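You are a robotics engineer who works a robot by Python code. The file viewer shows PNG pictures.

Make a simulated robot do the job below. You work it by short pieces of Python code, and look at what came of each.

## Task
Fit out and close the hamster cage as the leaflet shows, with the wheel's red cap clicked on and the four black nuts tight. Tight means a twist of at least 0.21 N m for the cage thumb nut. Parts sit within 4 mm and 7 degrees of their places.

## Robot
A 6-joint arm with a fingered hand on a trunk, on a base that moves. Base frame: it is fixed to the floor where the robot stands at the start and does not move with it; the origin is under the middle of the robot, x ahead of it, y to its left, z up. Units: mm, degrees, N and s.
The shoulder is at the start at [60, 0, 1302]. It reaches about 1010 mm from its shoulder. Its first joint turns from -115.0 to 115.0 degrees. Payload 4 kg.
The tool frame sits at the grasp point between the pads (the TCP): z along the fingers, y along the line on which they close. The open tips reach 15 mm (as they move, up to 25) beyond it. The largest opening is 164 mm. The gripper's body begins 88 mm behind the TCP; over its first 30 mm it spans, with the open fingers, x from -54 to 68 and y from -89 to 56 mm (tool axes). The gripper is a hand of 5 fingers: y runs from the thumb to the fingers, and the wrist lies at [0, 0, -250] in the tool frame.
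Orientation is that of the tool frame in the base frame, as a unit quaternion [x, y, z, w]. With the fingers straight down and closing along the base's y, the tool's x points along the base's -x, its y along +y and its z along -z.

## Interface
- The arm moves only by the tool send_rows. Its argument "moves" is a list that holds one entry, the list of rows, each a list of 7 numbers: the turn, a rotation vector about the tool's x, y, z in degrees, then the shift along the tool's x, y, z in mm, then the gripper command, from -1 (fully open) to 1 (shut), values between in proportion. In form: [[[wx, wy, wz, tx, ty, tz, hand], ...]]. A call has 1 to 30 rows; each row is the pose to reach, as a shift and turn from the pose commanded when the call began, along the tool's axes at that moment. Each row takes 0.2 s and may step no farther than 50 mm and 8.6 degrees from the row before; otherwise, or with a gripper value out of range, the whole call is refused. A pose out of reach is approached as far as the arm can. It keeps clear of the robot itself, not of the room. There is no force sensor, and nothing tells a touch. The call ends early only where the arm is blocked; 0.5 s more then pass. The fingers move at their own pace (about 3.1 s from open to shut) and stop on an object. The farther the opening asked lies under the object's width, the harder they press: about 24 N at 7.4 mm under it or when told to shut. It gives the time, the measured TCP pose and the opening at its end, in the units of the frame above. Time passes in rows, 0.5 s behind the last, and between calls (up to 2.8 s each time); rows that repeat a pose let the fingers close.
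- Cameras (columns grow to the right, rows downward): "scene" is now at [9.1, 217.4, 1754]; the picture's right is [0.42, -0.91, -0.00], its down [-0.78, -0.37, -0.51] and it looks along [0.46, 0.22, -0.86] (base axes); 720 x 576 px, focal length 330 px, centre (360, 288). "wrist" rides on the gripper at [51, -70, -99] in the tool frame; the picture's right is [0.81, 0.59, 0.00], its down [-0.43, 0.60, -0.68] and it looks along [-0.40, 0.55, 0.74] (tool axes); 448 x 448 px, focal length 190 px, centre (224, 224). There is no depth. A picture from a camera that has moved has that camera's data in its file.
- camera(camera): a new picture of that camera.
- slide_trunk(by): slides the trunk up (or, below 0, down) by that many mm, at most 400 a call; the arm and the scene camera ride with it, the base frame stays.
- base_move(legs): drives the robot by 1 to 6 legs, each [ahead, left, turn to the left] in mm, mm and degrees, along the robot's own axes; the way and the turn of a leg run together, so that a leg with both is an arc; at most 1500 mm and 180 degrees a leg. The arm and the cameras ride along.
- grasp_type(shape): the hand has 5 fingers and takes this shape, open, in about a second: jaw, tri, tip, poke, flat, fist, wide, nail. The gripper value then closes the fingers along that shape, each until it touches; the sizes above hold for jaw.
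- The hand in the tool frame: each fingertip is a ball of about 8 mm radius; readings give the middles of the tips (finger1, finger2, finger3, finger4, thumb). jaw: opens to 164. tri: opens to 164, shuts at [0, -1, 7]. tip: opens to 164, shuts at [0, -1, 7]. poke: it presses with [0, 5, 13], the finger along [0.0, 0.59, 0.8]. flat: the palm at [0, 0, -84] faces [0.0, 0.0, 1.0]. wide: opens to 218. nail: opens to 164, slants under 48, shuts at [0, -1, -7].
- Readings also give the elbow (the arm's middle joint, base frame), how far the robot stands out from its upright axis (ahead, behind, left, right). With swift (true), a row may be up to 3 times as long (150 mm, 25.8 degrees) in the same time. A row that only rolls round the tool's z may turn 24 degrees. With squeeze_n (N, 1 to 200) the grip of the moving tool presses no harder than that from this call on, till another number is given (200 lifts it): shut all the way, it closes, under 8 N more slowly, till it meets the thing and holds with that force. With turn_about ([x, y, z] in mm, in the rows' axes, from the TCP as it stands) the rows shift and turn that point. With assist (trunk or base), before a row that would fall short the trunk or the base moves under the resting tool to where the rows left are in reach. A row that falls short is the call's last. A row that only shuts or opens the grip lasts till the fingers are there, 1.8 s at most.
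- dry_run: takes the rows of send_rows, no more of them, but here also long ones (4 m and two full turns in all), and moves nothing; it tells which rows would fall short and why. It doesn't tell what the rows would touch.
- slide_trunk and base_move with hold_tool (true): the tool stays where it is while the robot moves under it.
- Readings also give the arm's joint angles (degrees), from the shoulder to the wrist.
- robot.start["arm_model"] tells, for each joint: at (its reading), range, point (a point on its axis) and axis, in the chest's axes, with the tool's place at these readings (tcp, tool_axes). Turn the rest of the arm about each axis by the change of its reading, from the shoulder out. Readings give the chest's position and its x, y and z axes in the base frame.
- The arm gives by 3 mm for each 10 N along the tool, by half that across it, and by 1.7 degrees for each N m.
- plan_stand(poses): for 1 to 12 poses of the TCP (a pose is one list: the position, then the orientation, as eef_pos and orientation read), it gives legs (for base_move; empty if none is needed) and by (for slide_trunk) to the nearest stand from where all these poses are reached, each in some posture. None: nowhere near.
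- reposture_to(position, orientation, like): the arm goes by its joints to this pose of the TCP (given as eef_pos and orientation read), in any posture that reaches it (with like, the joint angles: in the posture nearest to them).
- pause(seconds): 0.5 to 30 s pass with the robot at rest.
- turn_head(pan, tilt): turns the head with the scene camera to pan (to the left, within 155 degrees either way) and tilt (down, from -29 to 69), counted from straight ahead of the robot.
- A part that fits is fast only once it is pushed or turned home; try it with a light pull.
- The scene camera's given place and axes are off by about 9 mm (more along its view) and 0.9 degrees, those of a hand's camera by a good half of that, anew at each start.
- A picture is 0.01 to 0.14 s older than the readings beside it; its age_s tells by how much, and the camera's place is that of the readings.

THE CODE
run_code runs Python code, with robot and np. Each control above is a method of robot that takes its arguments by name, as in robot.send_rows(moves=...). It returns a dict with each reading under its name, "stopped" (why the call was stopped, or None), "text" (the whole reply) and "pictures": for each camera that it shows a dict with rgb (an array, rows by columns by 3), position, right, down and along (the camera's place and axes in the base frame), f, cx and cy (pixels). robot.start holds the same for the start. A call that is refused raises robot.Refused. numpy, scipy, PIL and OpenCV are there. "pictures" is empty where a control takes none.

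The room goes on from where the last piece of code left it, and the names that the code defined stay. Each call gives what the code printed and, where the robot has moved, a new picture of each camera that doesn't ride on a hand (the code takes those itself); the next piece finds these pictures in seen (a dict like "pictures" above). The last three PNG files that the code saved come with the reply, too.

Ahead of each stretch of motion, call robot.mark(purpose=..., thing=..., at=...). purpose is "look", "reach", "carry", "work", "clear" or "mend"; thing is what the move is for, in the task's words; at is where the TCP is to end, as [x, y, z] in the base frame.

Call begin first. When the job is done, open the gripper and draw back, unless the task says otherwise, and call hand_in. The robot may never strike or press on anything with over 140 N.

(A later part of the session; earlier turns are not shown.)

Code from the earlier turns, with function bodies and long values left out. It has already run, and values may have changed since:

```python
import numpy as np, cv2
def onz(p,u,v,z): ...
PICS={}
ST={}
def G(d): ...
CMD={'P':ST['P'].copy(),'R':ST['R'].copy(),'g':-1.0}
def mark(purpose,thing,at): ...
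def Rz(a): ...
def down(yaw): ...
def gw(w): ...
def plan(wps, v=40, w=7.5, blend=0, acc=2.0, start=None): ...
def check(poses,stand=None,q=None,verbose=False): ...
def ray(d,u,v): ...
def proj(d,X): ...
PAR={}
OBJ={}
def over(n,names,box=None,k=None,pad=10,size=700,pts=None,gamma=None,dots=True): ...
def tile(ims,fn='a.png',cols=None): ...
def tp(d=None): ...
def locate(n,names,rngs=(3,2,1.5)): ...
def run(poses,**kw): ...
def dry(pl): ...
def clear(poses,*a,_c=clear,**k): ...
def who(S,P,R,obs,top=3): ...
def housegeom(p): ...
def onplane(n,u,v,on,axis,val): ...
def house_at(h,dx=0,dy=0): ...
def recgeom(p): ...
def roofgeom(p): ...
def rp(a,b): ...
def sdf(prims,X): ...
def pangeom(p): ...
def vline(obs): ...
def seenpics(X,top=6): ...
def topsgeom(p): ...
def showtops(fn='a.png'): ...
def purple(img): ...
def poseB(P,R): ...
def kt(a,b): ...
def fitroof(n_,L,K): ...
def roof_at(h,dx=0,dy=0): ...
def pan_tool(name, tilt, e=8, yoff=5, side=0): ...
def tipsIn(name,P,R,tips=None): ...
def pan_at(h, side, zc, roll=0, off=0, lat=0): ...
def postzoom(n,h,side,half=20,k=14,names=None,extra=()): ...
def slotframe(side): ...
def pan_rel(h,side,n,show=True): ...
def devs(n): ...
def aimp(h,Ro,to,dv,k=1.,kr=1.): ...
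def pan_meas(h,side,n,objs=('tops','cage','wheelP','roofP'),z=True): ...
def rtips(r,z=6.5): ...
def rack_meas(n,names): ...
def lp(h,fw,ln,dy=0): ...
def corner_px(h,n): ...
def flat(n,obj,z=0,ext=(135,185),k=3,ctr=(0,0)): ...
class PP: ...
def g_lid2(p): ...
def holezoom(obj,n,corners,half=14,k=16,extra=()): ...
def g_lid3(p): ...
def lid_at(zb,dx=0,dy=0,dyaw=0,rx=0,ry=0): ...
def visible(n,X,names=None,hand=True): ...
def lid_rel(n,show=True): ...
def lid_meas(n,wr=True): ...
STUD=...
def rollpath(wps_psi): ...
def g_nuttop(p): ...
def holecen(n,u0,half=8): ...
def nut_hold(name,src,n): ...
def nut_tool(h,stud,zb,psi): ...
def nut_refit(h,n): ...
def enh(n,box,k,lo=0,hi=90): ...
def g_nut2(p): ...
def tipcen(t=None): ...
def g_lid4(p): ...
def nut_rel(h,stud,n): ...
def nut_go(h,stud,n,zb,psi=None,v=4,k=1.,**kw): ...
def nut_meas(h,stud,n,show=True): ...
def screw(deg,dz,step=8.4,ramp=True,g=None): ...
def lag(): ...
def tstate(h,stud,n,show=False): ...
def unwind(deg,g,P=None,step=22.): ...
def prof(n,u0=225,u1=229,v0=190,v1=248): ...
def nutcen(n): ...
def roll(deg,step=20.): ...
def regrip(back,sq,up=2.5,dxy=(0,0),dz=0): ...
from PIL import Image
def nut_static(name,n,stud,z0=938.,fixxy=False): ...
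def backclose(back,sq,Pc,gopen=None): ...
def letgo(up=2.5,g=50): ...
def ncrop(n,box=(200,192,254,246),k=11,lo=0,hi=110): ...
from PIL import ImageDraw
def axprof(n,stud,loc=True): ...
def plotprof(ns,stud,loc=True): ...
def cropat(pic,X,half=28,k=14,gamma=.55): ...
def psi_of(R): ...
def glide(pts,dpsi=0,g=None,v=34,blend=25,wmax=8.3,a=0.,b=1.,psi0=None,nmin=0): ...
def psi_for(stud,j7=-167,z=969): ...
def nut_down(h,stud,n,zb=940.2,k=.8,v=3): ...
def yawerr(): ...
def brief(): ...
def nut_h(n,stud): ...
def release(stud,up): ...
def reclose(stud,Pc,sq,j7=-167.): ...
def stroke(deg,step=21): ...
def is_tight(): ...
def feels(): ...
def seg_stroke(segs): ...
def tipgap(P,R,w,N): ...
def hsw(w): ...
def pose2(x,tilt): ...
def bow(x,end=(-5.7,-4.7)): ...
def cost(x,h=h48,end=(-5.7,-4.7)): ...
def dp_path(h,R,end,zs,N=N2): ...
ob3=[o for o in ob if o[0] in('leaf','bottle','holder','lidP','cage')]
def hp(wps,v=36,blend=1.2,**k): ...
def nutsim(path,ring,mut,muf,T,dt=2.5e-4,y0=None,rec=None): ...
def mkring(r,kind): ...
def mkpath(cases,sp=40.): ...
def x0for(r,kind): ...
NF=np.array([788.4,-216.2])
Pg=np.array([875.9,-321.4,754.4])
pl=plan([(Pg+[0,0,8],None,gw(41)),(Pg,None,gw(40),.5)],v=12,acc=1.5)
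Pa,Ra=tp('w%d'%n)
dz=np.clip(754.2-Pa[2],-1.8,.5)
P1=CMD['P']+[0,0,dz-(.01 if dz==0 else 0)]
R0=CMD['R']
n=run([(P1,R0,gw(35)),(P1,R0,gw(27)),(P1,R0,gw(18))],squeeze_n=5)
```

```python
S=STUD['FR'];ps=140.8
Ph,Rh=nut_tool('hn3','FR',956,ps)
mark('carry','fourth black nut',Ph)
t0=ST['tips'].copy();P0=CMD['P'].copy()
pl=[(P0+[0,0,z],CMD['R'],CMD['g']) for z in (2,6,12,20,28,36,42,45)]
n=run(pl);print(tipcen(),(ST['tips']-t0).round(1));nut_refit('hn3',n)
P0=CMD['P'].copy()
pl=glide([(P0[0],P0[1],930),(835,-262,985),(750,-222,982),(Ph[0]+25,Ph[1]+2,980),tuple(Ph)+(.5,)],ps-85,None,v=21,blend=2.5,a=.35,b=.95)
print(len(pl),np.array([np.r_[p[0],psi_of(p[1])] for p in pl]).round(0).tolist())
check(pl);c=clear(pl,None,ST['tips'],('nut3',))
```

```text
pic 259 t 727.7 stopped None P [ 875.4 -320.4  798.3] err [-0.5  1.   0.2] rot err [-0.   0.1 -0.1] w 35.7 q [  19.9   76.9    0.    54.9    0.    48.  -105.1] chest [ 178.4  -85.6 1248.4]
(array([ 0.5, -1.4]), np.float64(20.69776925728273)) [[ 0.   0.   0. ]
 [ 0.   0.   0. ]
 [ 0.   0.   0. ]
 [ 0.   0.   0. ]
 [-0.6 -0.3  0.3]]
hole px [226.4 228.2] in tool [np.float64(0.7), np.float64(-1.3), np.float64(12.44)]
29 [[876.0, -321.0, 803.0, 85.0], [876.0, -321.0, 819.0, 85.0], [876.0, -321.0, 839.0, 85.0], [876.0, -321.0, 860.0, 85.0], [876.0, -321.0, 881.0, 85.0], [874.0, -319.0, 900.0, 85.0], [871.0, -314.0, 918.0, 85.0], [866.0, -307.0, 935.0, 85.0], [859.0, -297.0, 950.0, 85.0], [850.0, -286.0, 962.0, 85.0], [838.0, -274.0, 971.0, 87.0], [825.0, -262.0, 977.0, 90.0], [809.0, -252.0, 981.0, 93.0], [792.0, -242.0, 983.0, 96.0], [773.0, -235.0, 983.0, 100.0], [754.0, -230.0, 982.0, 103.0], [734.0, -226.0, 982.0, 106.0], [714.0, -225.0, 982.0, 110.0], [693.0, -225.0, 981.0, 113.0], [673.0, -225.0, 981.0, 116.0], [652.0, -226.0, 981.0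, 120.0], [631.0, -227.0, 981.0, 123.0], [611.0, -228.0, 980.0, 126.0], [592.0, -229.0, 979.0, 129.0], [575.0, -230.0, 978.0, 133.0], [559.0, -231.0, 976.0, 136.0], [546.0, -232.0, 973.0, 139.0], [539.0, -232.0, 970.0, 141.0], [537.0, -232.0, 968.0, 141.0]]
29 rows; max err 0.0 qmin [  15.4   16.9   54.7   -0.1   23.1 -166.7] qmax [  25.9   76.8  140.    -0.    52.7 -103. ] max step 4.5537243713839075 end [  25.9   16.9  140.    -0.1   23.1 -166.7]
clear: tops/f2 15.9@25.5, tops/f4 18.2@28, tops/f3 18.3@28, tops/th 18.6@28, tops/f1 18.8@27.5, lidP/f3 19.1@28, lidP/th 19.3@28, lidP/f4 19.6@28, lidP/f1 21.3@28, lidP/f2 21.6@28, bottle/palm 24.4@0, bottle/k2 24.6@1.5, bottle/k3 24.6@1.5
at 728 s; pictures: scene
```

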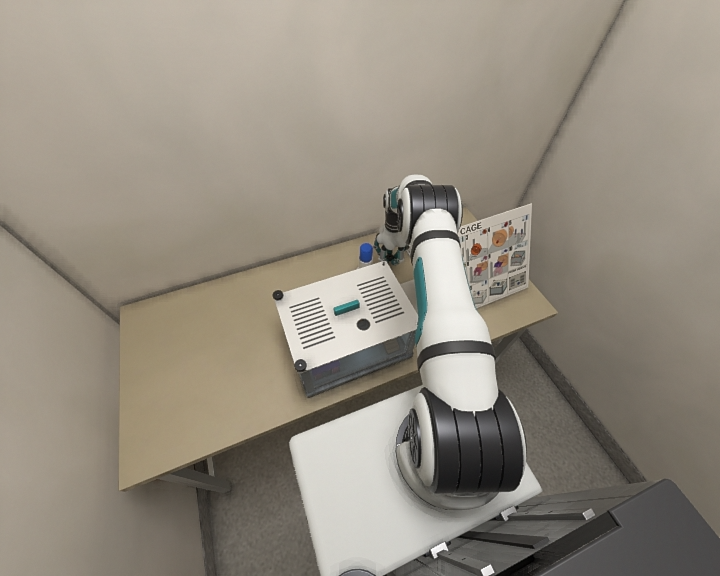

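```python
assert dry(pl)
n=run(pl);print(tipcen(),(ST['tips']-t0).round(1))
r=nut_meas('hn3','FR',n,False)
tile([over('w%d'%n,['hn3','lidP'],(150,130,300,280),6,gamma=.6)],'a.png')
```

```text
dry: ['every row is in reach']
pic 260 t 734.0 stopped None P [ 537.9 -231.6  969.7] err [0.8 0.8 1.2] rot err [-0.2  0.1 -0.1] w 34.9 q [  25.5   16.7    0.   140.1   -0.1   23.1 -166.3] chest [ 177.   -84.6 1249.7]
(array([ 0.5, -0.1]), np.float64(20.35049967754898)) [[-0.6  0.4  1.8]
 [-0.2  1.5  0.7]
 [ 0.   0.   0. ]
 [ 0.   0.   0. ]
 [ 0.7  1.7  0.8]]
hole px [226.6 228.2] in tool [np.float64(0.75), np.float64(-1.13), np.float64(12.47)]
w260 dp [ 0.3  1.3 -0.8  0.1 -0.   0. ] sd [0.1 0.1 0.2] {'lidP': (346, 0.11), 'cage': (110, 0.37)} tool [ 538.2 -230.3  968.8]
tips (array([ 0.5, -0.1]), np.float64(20.35049967754898)) z 4.6 w 34.9
nut bottom - stud top [0.9 1.8 8.5] z 956.4
a.png [(900, 900)]
at 734 s; pictures: scene, a.png
```

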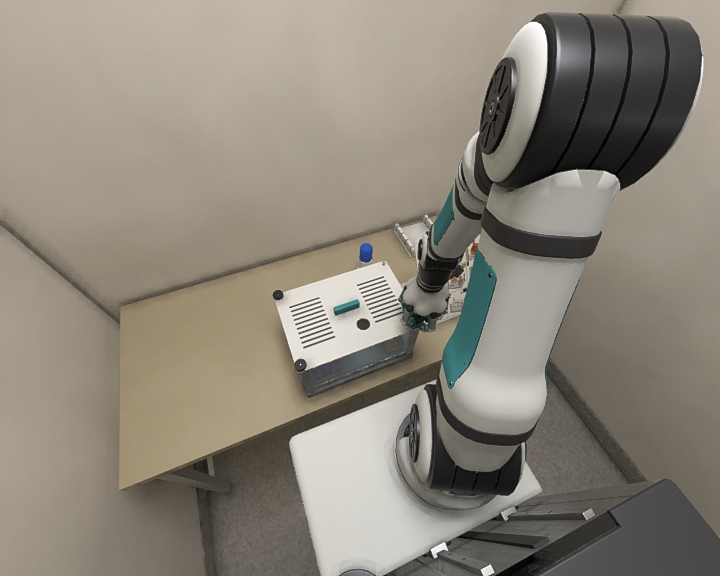

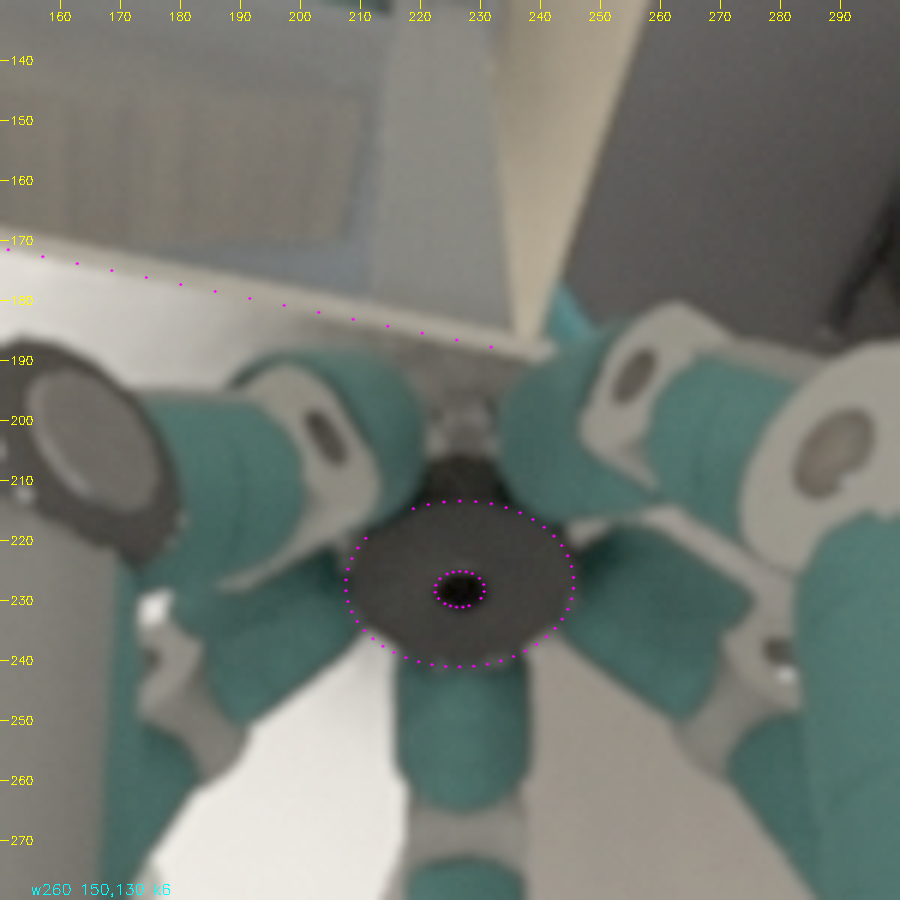

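```python
n=nut_go('hn3','FR',n,949.5,k=.9)
r=nut_meas('hn3','FR',n,False)
X=OBJ['hn3'].W([0,0,0],G('w%d'%n));e=np.hypot(*(X-STUD['FR'])[:2])
if e<1.3:
    n=nut_down('hn3','FR',n,zb=940.0)
    r=nut_meas('hn3','FR',n,False);print(ST['tips'].round(1))
tile([over('w%d'%n,['hn3'],(187,180,267,260),10,gamma=.6)],'a.png')
```

```text
shift [-0.8 -1.6 -6.9]
pic 261 t 734.9 stopped None P [ 536.1 -234.2  962.3] err [-0.3 -0.2  0.7] rot err [-0.2  0.1 -0.1] w 34.9 q [  26.1   18.     0.   139.9   -0.1   22.1 -166.8] chest [ 177.   -84.6 1249.7]
hole px [226.2 228.3] in tool [np.float64(0.51), np.float64(-1.24), np.float64(12.45)]
w261 dp [ 0.8  0.9 -0.4  0.2  0.   0. ] sd [0.1 0.1 0.2] {'lidP': (338, 0.1), 'cage': (112, 0.39)} tool [ 536.8 -233.3  961.8]
tips (array([ 0.3, -0.3]), np.float64(20.213632531571097)) z 4.5 w 34.9
nut bottom - stud top [-0.3 -1.1  1.5] z 949.4
shift [ 0.2  0.9 -9.4]
pic 262 t 736.2 stopped None P [ 536.9 -232.6  954.1] err [0.4 0.5 1.9] rot err [-0.2  0.  -0. ] w 34.5 q [  25.7   19.5    0.   139.8   -0.2   20.7 -166.4] chest [ 177.   -84.8 1249.7]
hole px [226.2 228.6] in tool [np.float64(0.29), np.float64(-0.99), np.float64(12.45)]
w262 dp [ 0.9  0.4 -0.5  0.1 -0.  -0. ] sd [0.1 0.1 0.2] {'lidP': (332, 0.09), 'cage': (101, 0.37)} tool [ 537.8 -232.2  953.6]
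tips (array([ 0.5, -0.8]), np.float64(20.221734622134065)) z 4.1 w 34.5
nut bottom - stud top [ 0.7  0.3 -6.7] z 941.1
[[ 20.6  -6.8   3.7]
 [ 11.1  15.6   3.9]
 [-11.6  15.8   4.4]
 [-19.3  -6.2   3.9]
 [  0.7 -20.3   4.8]]
a.png [(800, 800)]
at 736 s; pictures: scene, a.png
```

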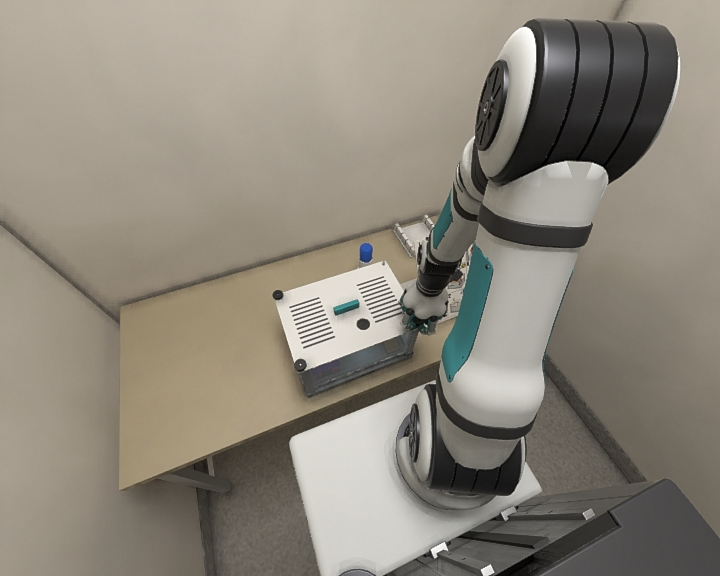

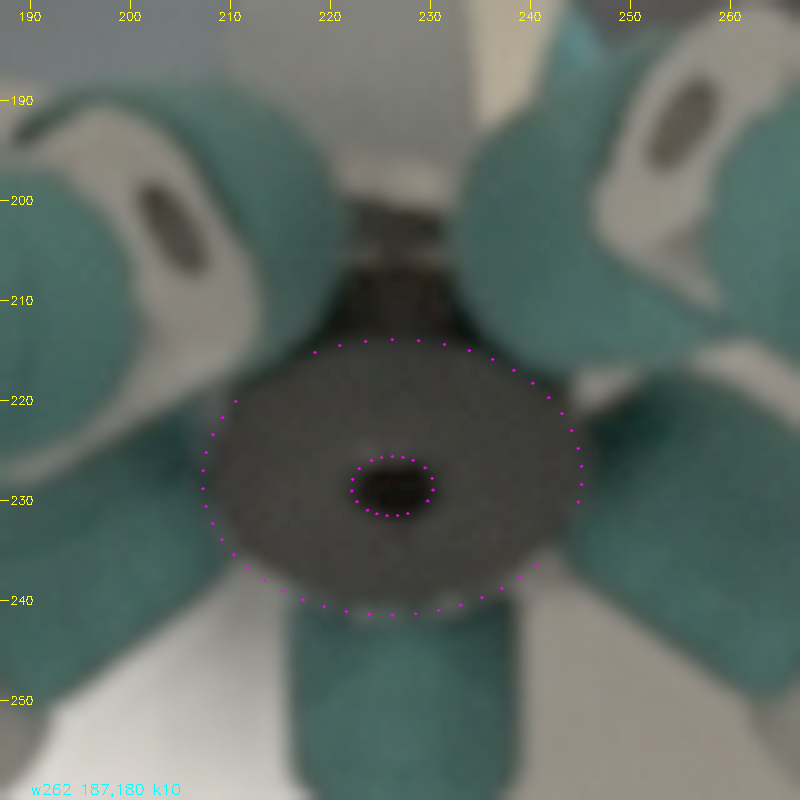

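```python
def first_stroke(dz):
    pl=screw(50,dz);P1,R1=pl[-1][0],pl[-1][1]
    rest=167.5-ST['q'][6]-50;k=int(np.ceil(rest/19));wt=np.r_[.6,np.ones(k-1),.4];s=np.cumsum(wt)/wt.sum()
    pl=[(p[0],p[1],p[2]) for p in pl]+[(P1,Rz(-rest*x)@R1,CMD['g']) for x in s]
    n=run(pl,squeeze_n=8);brief();return n
mark('work','fourth black nut',CMD['P']+[0,0,-.5])
n=first_stroke(-.5);r=nut_meas('hn3','FR',n,False);assert not feels()
n=release('FR',2.2);n0=n
Pc=np.array([536.4,-233.5,952.8]);n=reclose('FR',Pc,9)
assert 18<tipcen()[1]<21.5
n=stroke(167.5-ST['q'][6]);r=nut_meas('hn3','FR',n,False)
tile([over('w%d'%k,[],(187,180,267,260),7,gamma=.6,dots=False) for k in (n0,n-1,n)],'a.png',3)
```

```text
pic 263 t 741.2 stopped None P [ 536.2 -233.4  952.8] err [-0.4 -0.3  1.1] rot err [-0.3 -0.1 -0. ] w 34.6 q [ 25.8  19.6   0.  139.8  -0.2  20.5 167.2] chest [ 177.3  -84.9 1249.7]
   yaw -0.01 lag [-0. -1.  2. -1.  2.] r 19.6 tz 4.4 w 34.6 J7 167.2
hole px [226.1 229. ] in tool [np.float64(0.1), np.float64(-0.79), np.float64(12.44)]
w263 dp [ 0.6  1.  -0.3 -0.   0.   0.5] sd [0.1 0.1 0.1] {'lidP': (478, 0.28), 'cage': (92, 0.52)} tool [ 536.8 -232.4  952.5]
tips (array([-0.1, -0.9]), np.float64(19.6164121110999)) z 4.4 w 34.6
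nut bottom - stud top [-0.2  0.7 -7.8] z 940.1
pic 264 t 742.9 stopped None P [ 534.2 -232.3  954.5] err [-2.4  0.8  0.6] rot err [-0.2  0.1 -0.1] w 48.1 q [ 25.7  19.3   0.  140.   -0.3  20.7 167.4] chest [ 177.   -84.6 1249.7]
w264 dp [ 1.8  0.9 -0.6 -0.   0.  -0. ] sd [0.1 0.1 0.1] {'lidP': (426, 0.24), 'cage': (82, 0.47)} tool [ 535.9 -231.4  953.8]
   hole dip 955.0 far edge 957.1 (seated BL: 952.0)
pic 265 t 749.5 stopped None P [ 537.1 -234.3  953.4] err [ 0.7 -0.8  0.6] rot err [-0.1 -0.   0. ] w 33.1 q [  26.    19.6    0.   139.8   -0.2   20.6 -167.4] chest [ 177.1  -84.5 1249.7]
   yaw 0.01 lag [ 0.  0.  1.  0. -0.] r 20.2 tz 4.2 w 33.1 J7 -167.4
pic 266 t 753.3 stopped None P [ 536.9 -234.2  952.2] err [ 0.5 -0.7 -0.6] rot err [-0.1  0.  -0.2] w 32.3 q [ 26.2  19.7   0.  139.7   0.1  20.4 167.2] chest [ 177.4  -84.6 1249.7]
   yaw -0.23 lag [ 0.  0.  1. -2. -0.] r 20.1 tz 4.4 w 32.3 J7 167.2
hole px [224.9 229.4] in tool [np.float64(-0.85), np.float64(-0.96), np.float64(12.46)]
w266 dp [-1.   1.6 -0.1 -0.   0.  -0.2] sd [0.1 0.1 0.1] {'lidP': (359, 0.45), 'cage': (81, 0.4)} tool [ 535.9 -232.6  952.1]
tips (array([-0.8, -1.3]), np.float64(20.074143733955555)) z 4.4 w 32.3
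nut bottom - stud top [-0.7  1.4 -8.2] z 939.6
a.png [(560, 560), (560, 560), (560, 560)]
at 753 s; pictures: scene, a.png
```

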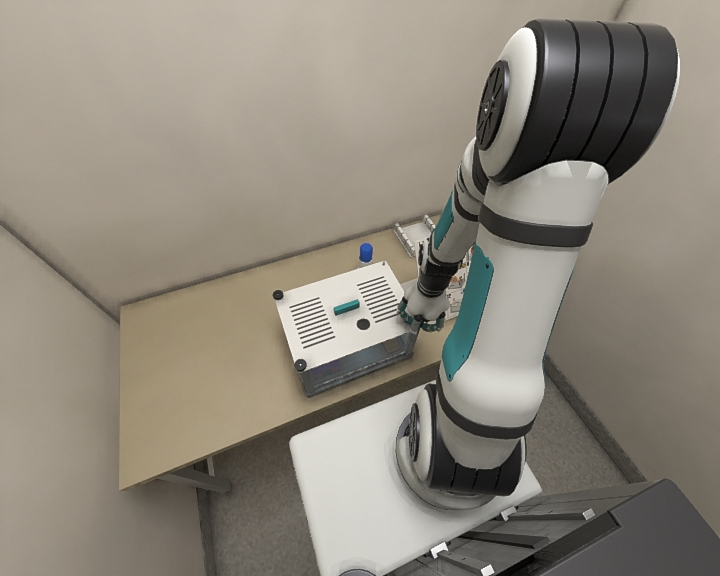

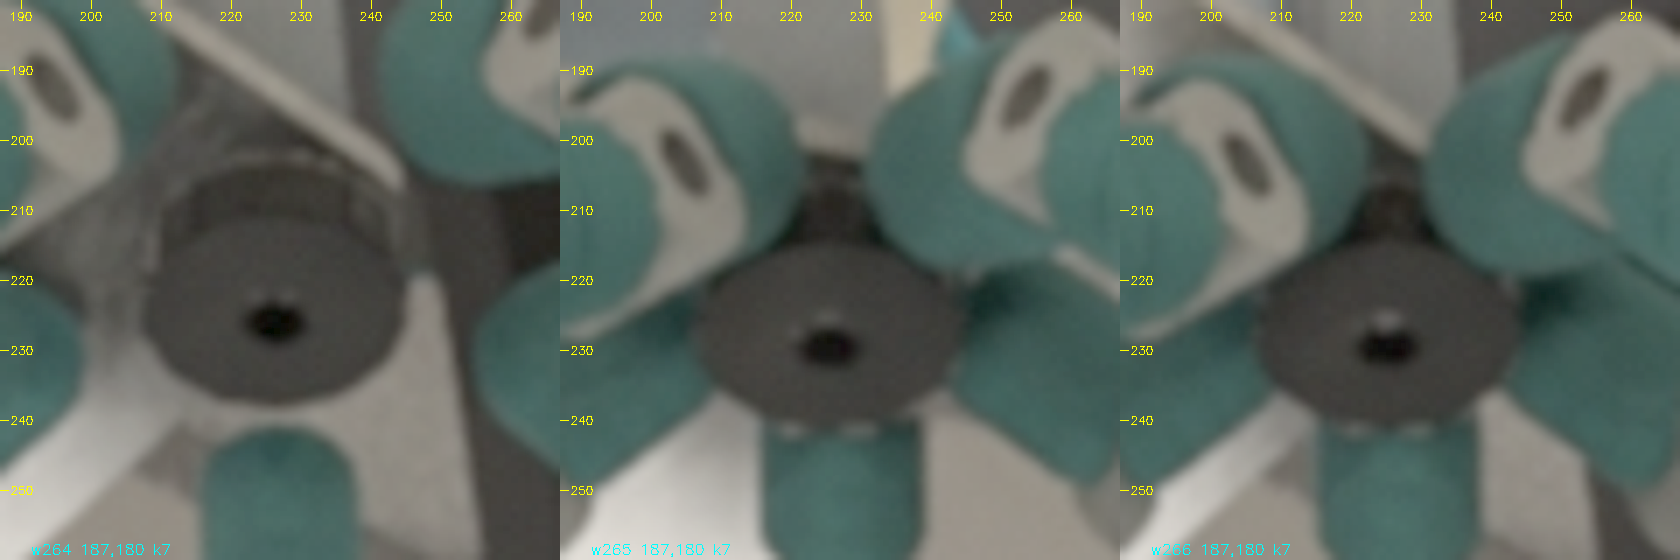

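```python
n=release('FR',1.6)
Pc=np.array([536.6,-233.6,952.4]);n=reclose('FR',Pc,9)
assert 18<tipcen()[1]<21.5
n=stroke(167.5-ST['q'][6]);assert not feels()
n=release('FR',1.9);n0=n
Pc=np.array([536.6,-233.6,952.0]);n=reclose('FR',Pc,10)
assert 18<tipcen()[1]<21.5
n=stroke(167.5-ST['q'][6])
tile([over('w%d'%k,[],(187,180,267,260),7,gamma=.6,dots=False) for k in (n0,n-1,n)],'a.png',3)
```

```text
pic 267 t 754.9 stopped None P [ 535.3 -233.6  953.7] err [-1.1 -0.1 -0.7] rot err [-0.1  0.1 -0. ] w 48.6 q [ 26.1  19.4   0.  139.9   0.   20.6 167.3] chest [ 177.   -84.6 1249.7]
w267 dp [ 0.4  0.6 -0.3 -0.   0.   0. ] sd [0.1 0.1 0.1] {'lidP': (426, 0.25), 'cage': (81, 0.42)} tool [ 535.7 -232.9  953.4]
   hole dip 952.2 far edge 956.2 (seated BL: 952.0)
pic 268 t 760.0 stopped None P [ 536.2 -234.1  952.3] err [-0.4 -0.5 -0.1] rot err [-0.2  0.2 -0. ] w 28.7 q [  25.9   19.9    0.   139.6   -0.4   20.7 -166.5] chest [ 177.2  -84.7 1249.6]
   yaw -0.05 lag [ 3. -1.  3. -2.  1.] r 19.7 tz 5.7 w 28.7 J7 -166.5
pic 269 t 763.9 stopped None P [ 536.5 -234.5  952.4] err [-0.1 -0.9 -0. ] rot err [-0.2 -0.  -0.1] w 24.7 q [ 26.1  19.9   0.  139.7  -0.2  20.4 167.5] chest [ 177.2  -84.4 1249.8]
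   yaw -0.15 lag [ 1. -1.  3.  1.  1.] r 16.6 tz 4.9 w 24.7 J7 167.5
pic 270 t 765.5 stopped None P [ 536.7 -234.4  954.4] err [ 0.1 -0.8  0.1] rot err [-0.2  0.   0. ] w 47.3 q [ 26.1  19.5   0.  139.7  -0.3  20.7 167.3] chest [ 177.1  -84.6 1249.7]
w270 dp [-0.1  0.6 -1.  -0.   0.  -0.1] sd [0.1 0.1 0.1] {'lidP': (421, 0.21), 'cage': (73, 0.48)} tool [ 536.6 -233.8  953.4]
   hole dip 951.4 far edge 955.0 (seated BL: 952.0)
pic 271 t 771.0 stopped None P [ 536.5 -234.1  951.8] err [-0.1 -0.5 -0.2] rot err [-0.2  0.1 -0. ] w 33.1 q [  26.    20.     0.   139.6    0.    20.4 -167.1] chest [ 177.1  -84.5 1249.7]
   yaw -0.02 lag [-0.  0. -1.  0. -1.] r 20.5 tz 4.3 w 33.1 J7 -167.1
pic 272 t 774.9 stopped None P [ 536.7 -233.9  951.6] err [ 0.1 -0.3 -0.4] rot err [-0.3  0.  -0.2] w 31.0 q [ 26.   20.    0.  139.7  -0.1  20.3 167.7] chest [ 177.5  -84.4 1249.7]
   yaw -0.21 lag [-1.  0.  0. -1.  0.] r 18.6 tz 3.9 w 31.0 J7 167.7
a.png [(560, 560), (560, 560), (560, 560)]
at 775 s; pictures: scene, a.png
```

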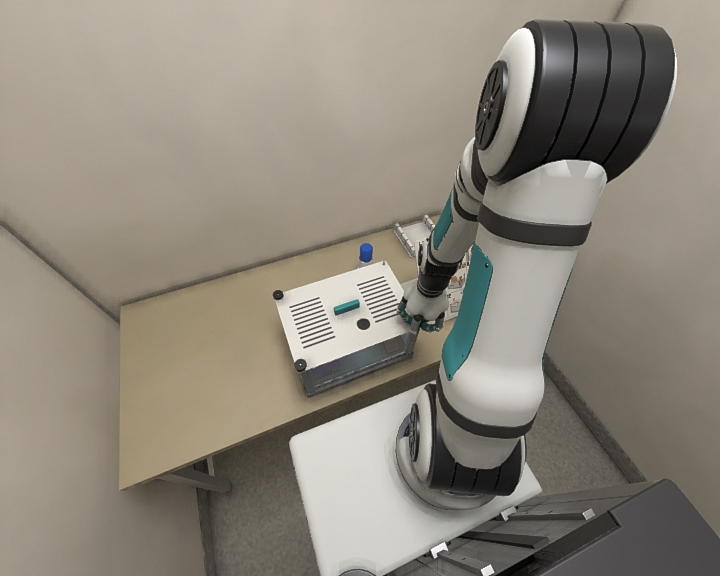

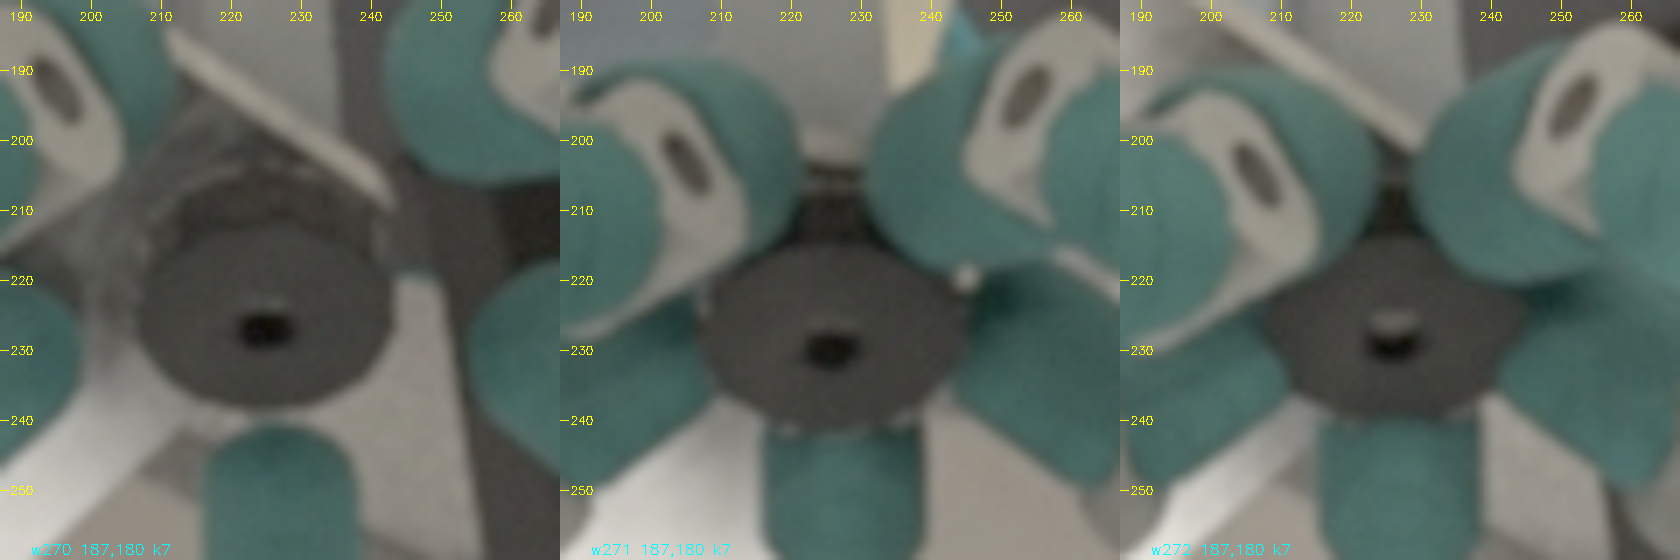

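```python
def finish(stud,Pc,first=150):
    n=release(stud,2.);n=reclose(stud,Pc,13)
    assert 18<tipcen()[1]<21.5
    n=stroke(first,step=20)
    while ST['q'][6]<150 and yawerr()<.62:
        d=22 if feels() else 35
        n=stroke(min(d,168-ST['q'][6]),step=9 if d<30 else 12)
        if lag()[:4].mean()>8 or ST['tips'][:,2].min()<1: print('fingers slipping');break
    return n
n=finish('FR',np.array([536.6,-233.6,951.4]))
tile([over('w%d'%n,[],(187,180,267,260),9,gamma=.6,dots=False)],'a.png')
```

```text
pic 273 t 776.7 stopped None P [ 536.2 -234.1  955.2] err [-0.4 -0.5  1.2] rot err [-0.2 -0.1  0.1] w 47.4 q [ 25.9  19.3   0.  139.8  -0.3  20.8 167.7] chest [ 177.   -84.6 1249.7]
w273 dp [ 0.5  1.1 -0.9 -0.   0.  -0.1] sd [0.1 0.1 0.1] {'lidP': (419, 0.22), 'cage': (80, 0.48)} tool [ 536.7 -233.   954.3]
   hole dip 952.0 far edge 954.2 (seated BL: 952.0)
pic 274 t 781.7 stopped None P [ 536.5 -234.2  951.5] err [-0.1 -0.6  0.1] rot err [-0.3 -0.1  0. ] w 30.6 q [  25.9   19.8    0.   139.9   -0.3   19.9 -167. ] chest [ 177.2  -84.5 1249.7]
   yaw 0.02 lag [-2.  1. -2. -2. -0.] r 19.5 tz 4.8 w 30.6 J7 -167.0
pic 275 t 783.9 stopped None P [ 537.  -233.8  951.1] err [ 0.4 -0.2 -0.3] rot err [-0.1  0.1 -0. ] w 30.9 q [ 25.9  20.1   0.  139.6  -0.4  20.3 -16.7] chest [ 176.6  -85.4 1249.6]
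   yaw -0.05 lag [-2. -4. -2. -5.  1.] r 18.9 tz 4.4 w 30.9 J7 -16.7
pic 276 t 785.1 stopped None P [ 536.9 -234.1  951.3] err [ 0.3 -0.5 -0.1] rot err [-0.2 -0.1  0. ] w 28.5 q [ 25.9  20.    0.  139.7  -0.4  20.1  18.1] chest [ 176.5  -85.8 1249.6]
   yaw 0.04 lag [-1. -3. -5. -1.  1.] r 17.5 tz 3.8 w 28.5 J7 18.1
pic 277 t 786.4 stopped None P [ 536.9 -234.3  950.5] err [ 0.3 -0.7 -0.9] rot err [-0.1 -0.3  0.1] w 26.8 q [ 25.9  20.    0.  139.8   0.1  20.   52.5] chest [ 176.2  -85.7 1249.6]
   yaw 0.09 lag [-13. -17. -15. -10.   1.] r 16.4 tz 3.7 w 26.8 J7 52.5
pic 278 t 787.7 stopped None P [ 538.2 -233.9  951.5] err [ 1.6 -0.3  0.1] rot err [ 0.1 -0.   0.7] w 26.5 q [ 25.9  20.2   0.  139.4  -0.1  20.5  74.2] chest [ 176.5  -86.  1249.6]
   yaw 0.74 lag [  6. -14.  -9.  -8.   1.] r 16.9 tz 4.0 w 26.5 J7 74.2
a.png [(720, 720)]
at 788 s; pictures: scene, a.png
```

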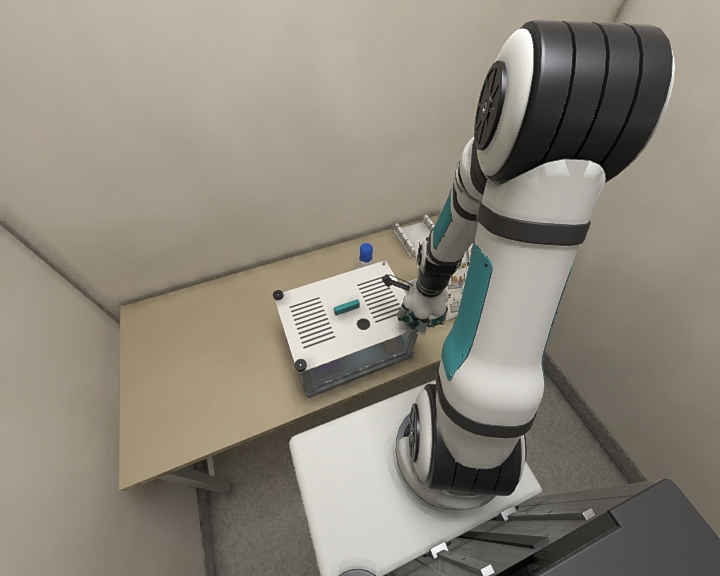

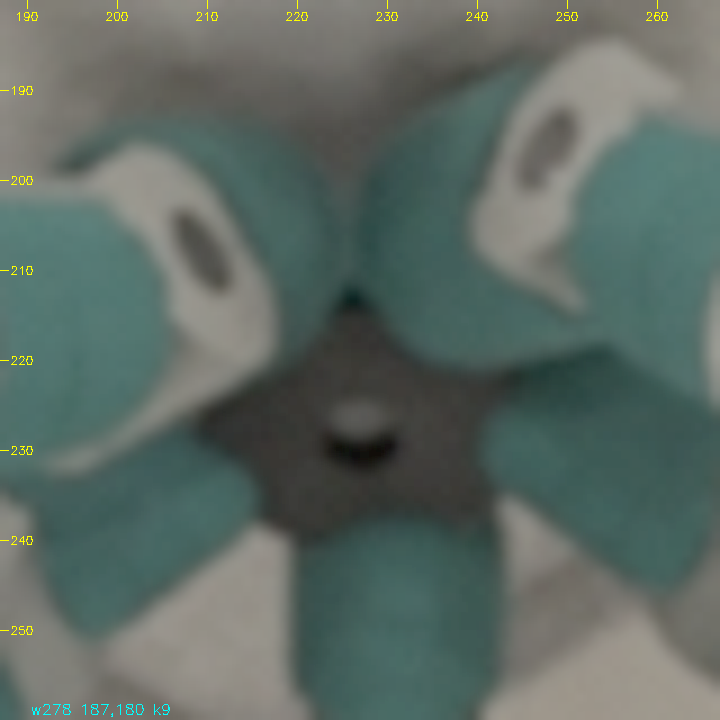

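```python
mark('clear','fourth black nut',CMD['P']+[0,0,2])
n=run([(CMD['P']+[0,0,2],CMD['R'],gw(20)),(CMD['P']+[0,0,2],CMD['R'],gw(50))]);print(tipcen(),lag(),psi_of(CMD['R']))
for i in (256,257,258,259): locate(i,['holder','cage'],rngs=(3,2,1.5))
tile([cropat('w%d'%i,[788.4,-216.2,747],26,15) for i in (256,257,259,255)],'a.png',2)
```

```text
pic 279 t 789.5 stopped None P [ 537.1 -234.8  953. ] err [ 0.5 -1.2 -0.4] rot err [-0.1  0.   0.2] w 50.0 q [ 26.1  19.8   0.  139.5  -0.2  20.8  74.6] chest [ 177.4  -86.2 1249.2]
(array([0.2, 0.3]), np.float64(33.00487839258522)) [ 1.1 -1.8 -0.5 -1.1 -1. ] 259.1
w256 dp [-1.7 -0.2 -0.7 -0.  -0.   0.1] sd [0.2 0.2 0.3] {'holder': (44, 0.17), 'cage': (83, 0.46)} tool [ 875.4 -321.6  790.8]
w257 dp [ 0.   0.8 -0.3 -0.  -0.   0. ] sd [0.2 0.2 0.2] {'holder': (42, 0.12), 'cage': (32, 0.22)} tool [ 876.9 -320.1  755.5]
w258 dp [-0.7  0.6 -0.9 -0.  -0.1  0. ] sd [0.2 0.2 0.2] {'holder': (39, 0.2), 'cage': (31, 0.57)} tool [ 875.6 -319.9  752.5]
w259 dp [-0.4 -0.1 -0.7 -0.  -0.  -0. ] sd [0.2 0.2 0.3] {'holder': (28, 0.21), 'cage': (89, 0.56)} tool [ 875.1 -320.5  797.6]
a.png [(780, 780), (780, 780), (780, 780), (780, 780)]
at 790 s; pictures: scene, a.png
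```

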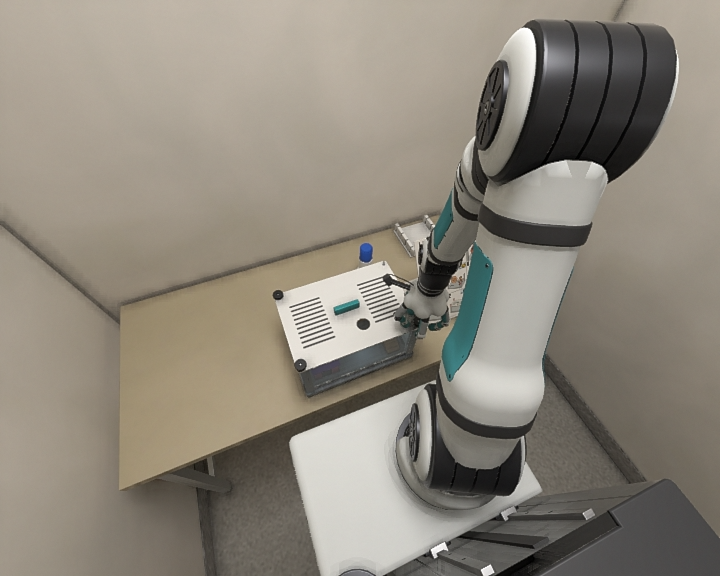

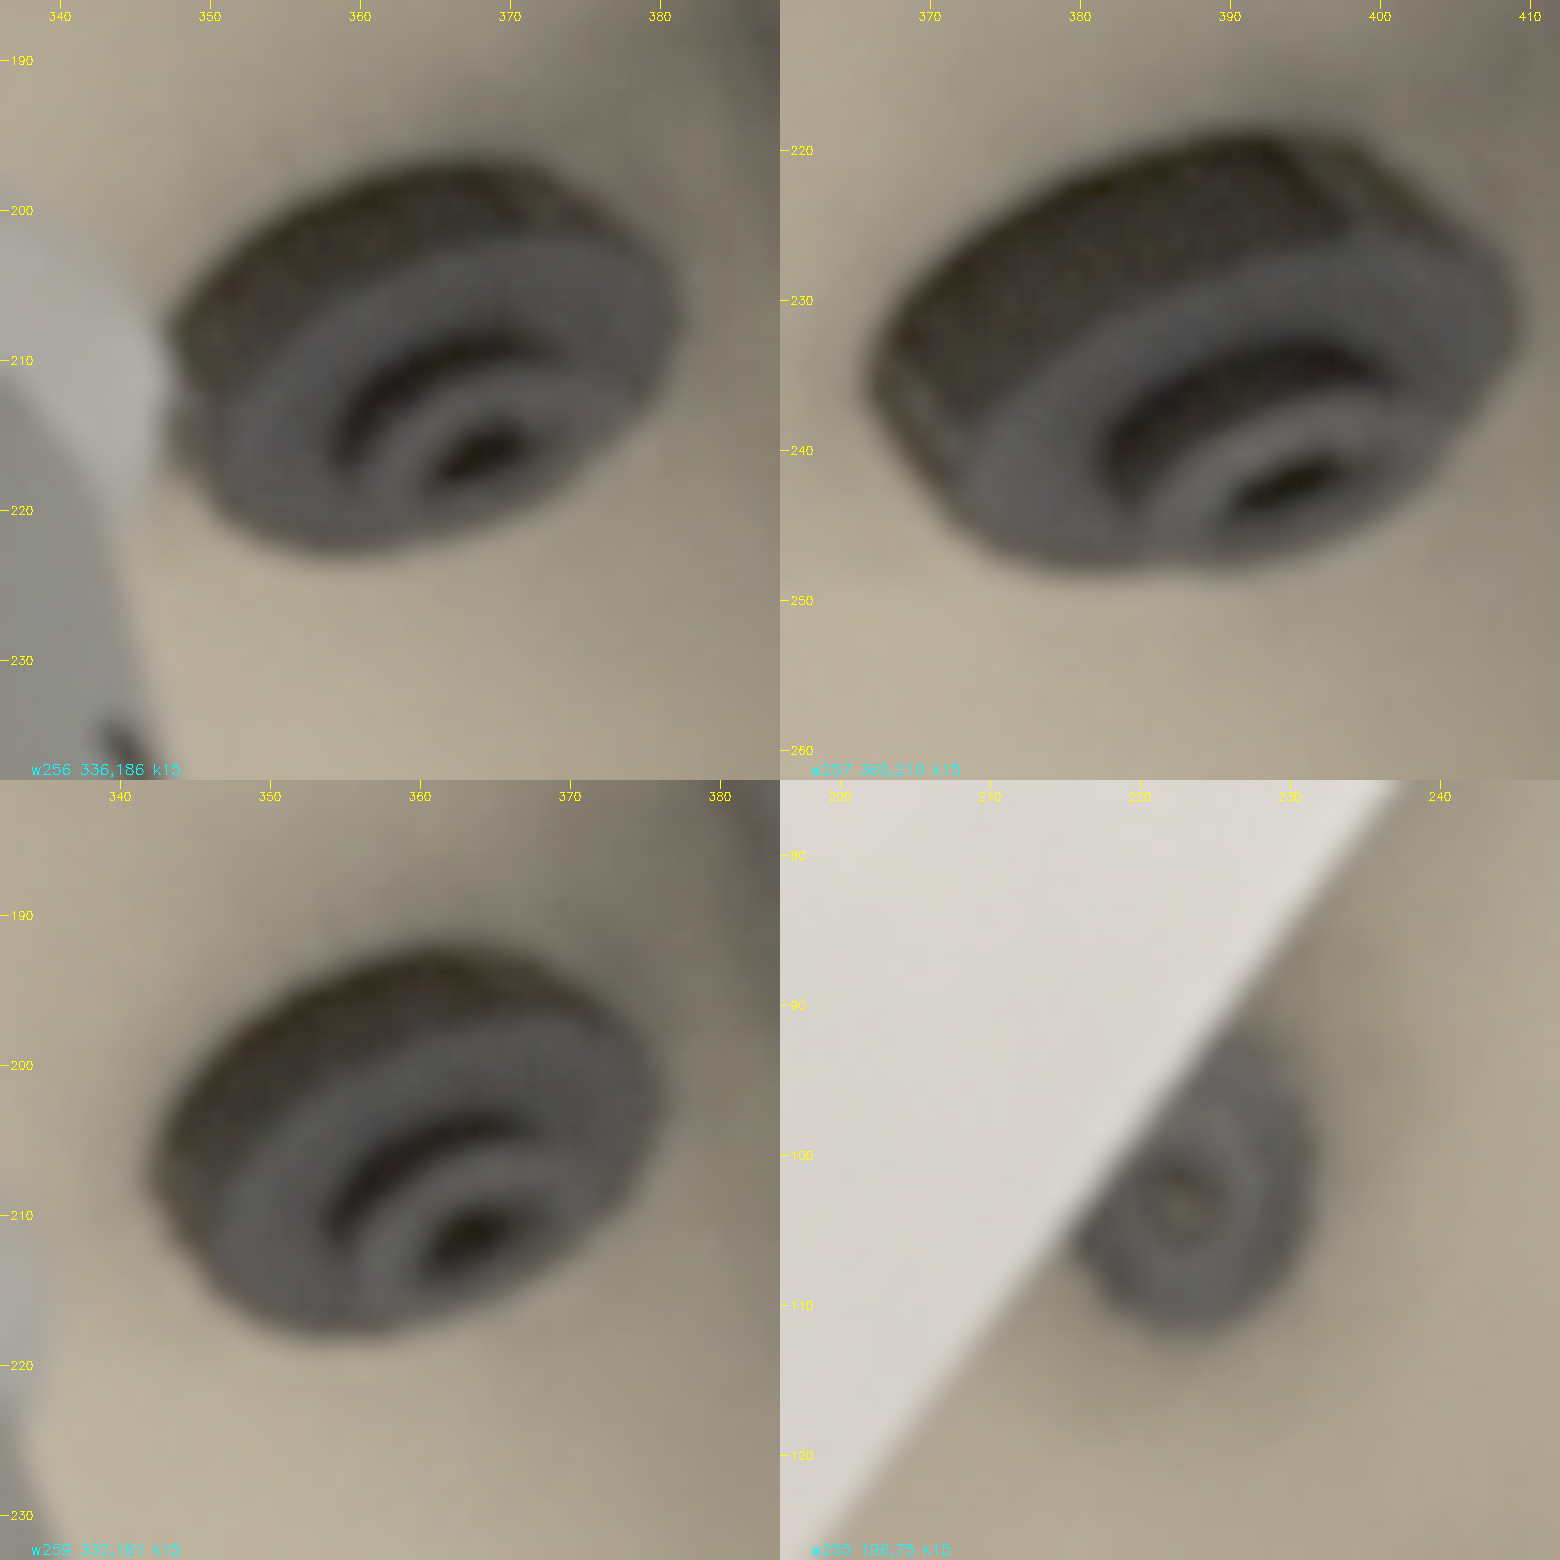

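```python
def tri(obs):
    A=np.zeros((3,3));b=np.zeros(3)
    for k,u,v in obs:
        o,d=ray(k,u,v);M=np.eye(3)-np.outer(d,d);A+=M;b+=M@o
    X=np.linalg.solve(A,b)
    print('tri',X.round(1),[np.round(np.array(proj(G(k),X[None])).ravel()-[u,v],1).tolist() for k,u,v in obs]);return X
Xh=tri([('w256',368.0,216.0),('w257',393.7,241.8),('w259',363.0,211.0),('w255',222.4,103.0)])
def drawcirc(pic,box,k,circs=(),lines=(),gamma=.6):
    I=Image.fromarray((255*(PICS[pic]['rgb'][box[1]:box[3],box[0]:box[2]]/255.)**gamma).astype(np.uint8)).resize(((box[2]-box[0])*k,(box[3]-box[1])*k),Image.BICUBIC);d=ImageDraw.Draw(I)
    a=np.linspace(0,2*np.pi,48);S=[np.c_[c[0]+r*np.cos(a),c[1]+r*np.sin(a),np.full(48,c[2])] for c,r in circs]+[np.linspace(p,q,60) for p,q in lines]
    for X in S:
        uv=np.array(proj(G(pic),X));uv=uv if uv.shape[0]==len(X) else uv.T
        for u,v in uv[:,:2]:
            x,y=(u+.5-box[0])*k,(v+.5-box[1])*k;d.ellipse([x-1.5,y-1.5,x+1.5,y+1.5],fill=(255,0,255))
    d.text((5,5),'%s %s k%d'%(pic,box,k),fill=(255,0,0));return np.array(I)
def boxat(pic,X,h):
    u,v=np.array(proj(G(pic),np.array([X],float))).ravel()[:2];return (int(u)-h,int(v)-h,int(u)+h,int(v)+h)
NF=Xh[:2].copy();cs=[((*NF,740.1),13.8),((*NF,750.1),13.8),((*NF,750.1),7.5),((*NF,754.1),7.5)]
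Image.fromarray(np.hstack([drawcirc('w%d'%i,boxat('w%d'%i,(*NF,747),28),11,cs) for i in (256,257,255)])).save('a.png')
Xc=onz('w256',321.7,129.3,744);print(Xc)
tile([cropat('w%d'%i,Xc,22,11,gamma=.9) for i in (250,252,253,256,257,255)],'b.png',3)
```

```text
tri [ 787.5 -217.3  754.6] [[-0.5, 0.1], [0.1, 0.2], [-0.1, 0.1], [-0.3, -0.2]]
[ 787.  -315.9  744. ]
b.png [(484, 484), (484, 484), (484, 484), (484, 484), (484, 484), (484, 484)]
at 790 s; pictures: a.png, b.png
```

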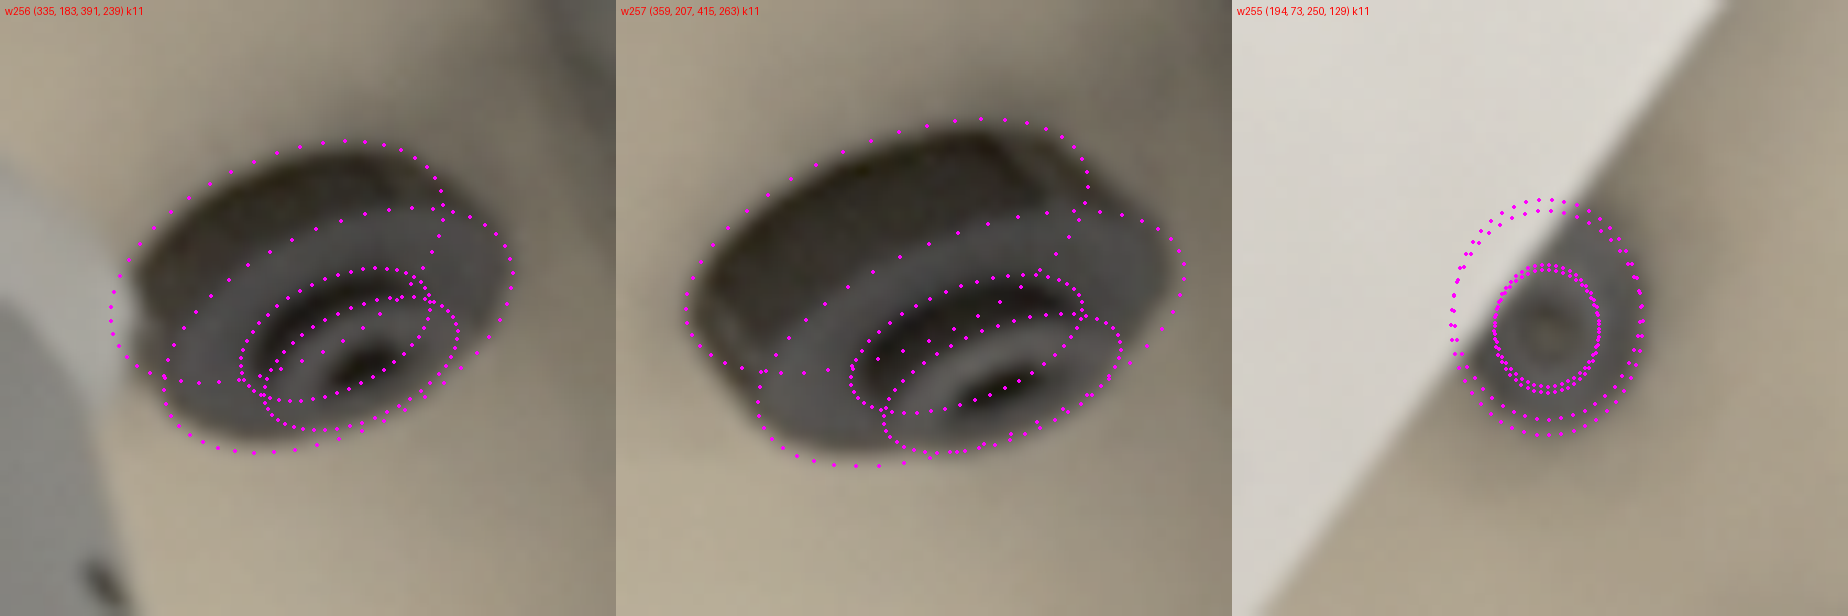

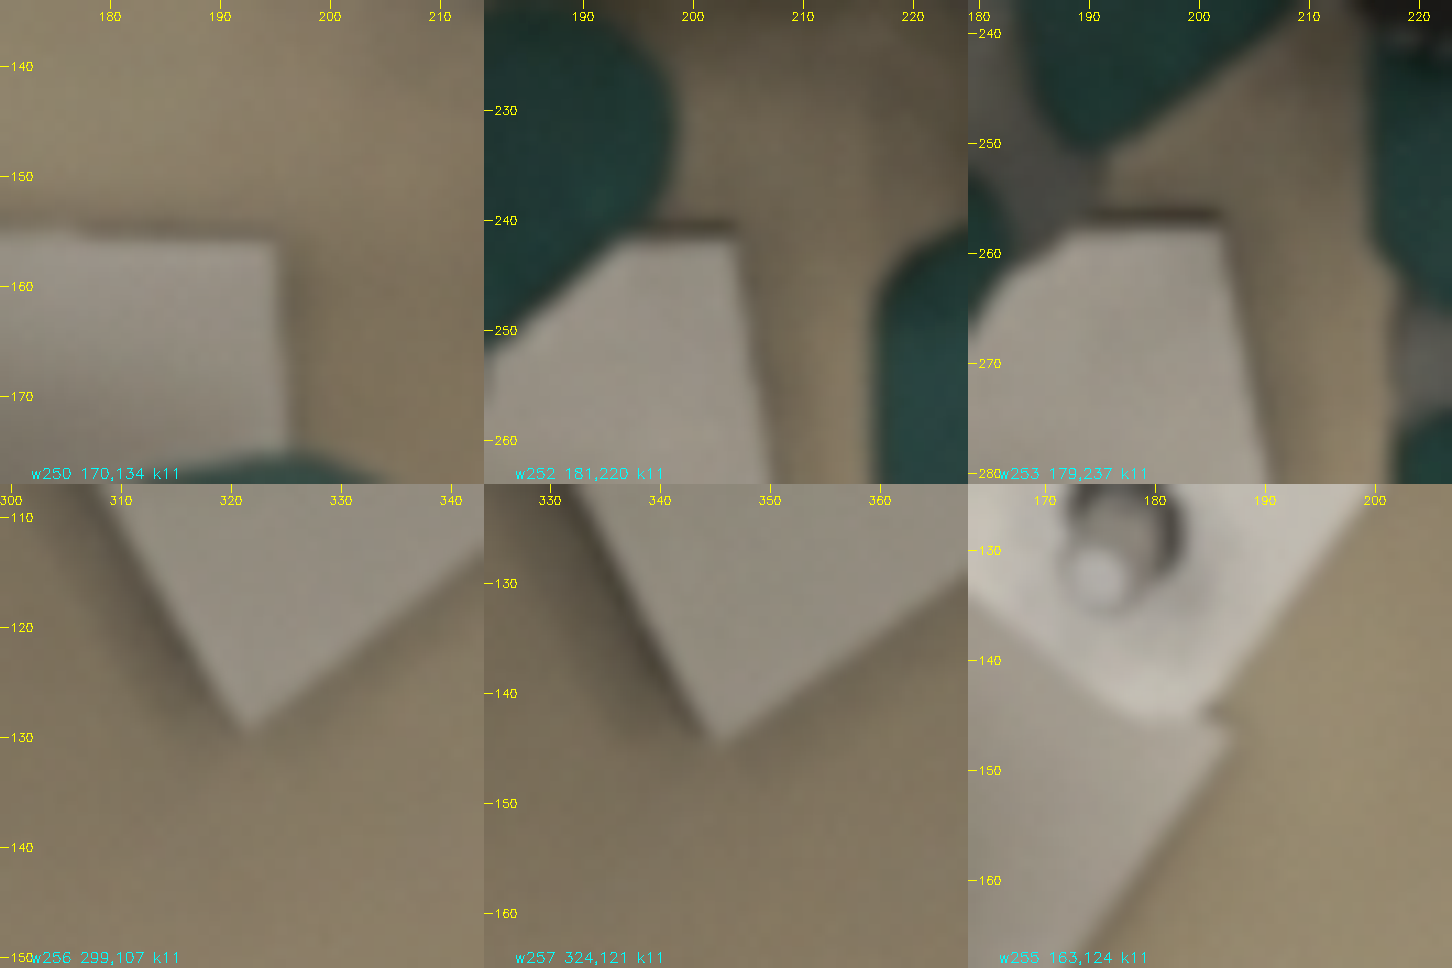

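```python
Xc=tri([('w250',194.6,155.6),('w252',203.5,241.2),('w253',201.8,257.3),('w256',321.3,129.2),('w257',345.2,144.3),('w255',186.8,146.2)])
print(onz('w256',247,0,Xc[2]),onz('w256',447,32,Xc[2]),onz('w250',205.5,292,Xc[2]))
print('side',onz('w253',197,255.4,740.1),onz('w253',197,257.3,Xc[2]))
tile([over('w256',[],(0,20,140,260),4,gamma=.9,dots=False),over('w257',[],(0,20,140,260),4,gamma=.9,dots=False),over('w251',[],(230,250,310,340),8,gamma=.9,dots=False)],'a.png',3)
```

```text
tri [ 787.8 -315.2  742.5] [[-1.1, -0.0], [0.4, -0.2], [0.2, 0.0], [-1.0, 1.1], [-0.7, 0.2], [-0.2, 0.1]]
[ 790.2 -401.6  742.5] [ 713.6 -317.7  742.5] [ 804.6 -734.2  742.5]
side [ 782.7 -315.3  740.1] [ 783.  -315.1  742.5]
a.png [(560, 960), (560, 960), (640, 720)]
at 790 s; pictures: a.png
```

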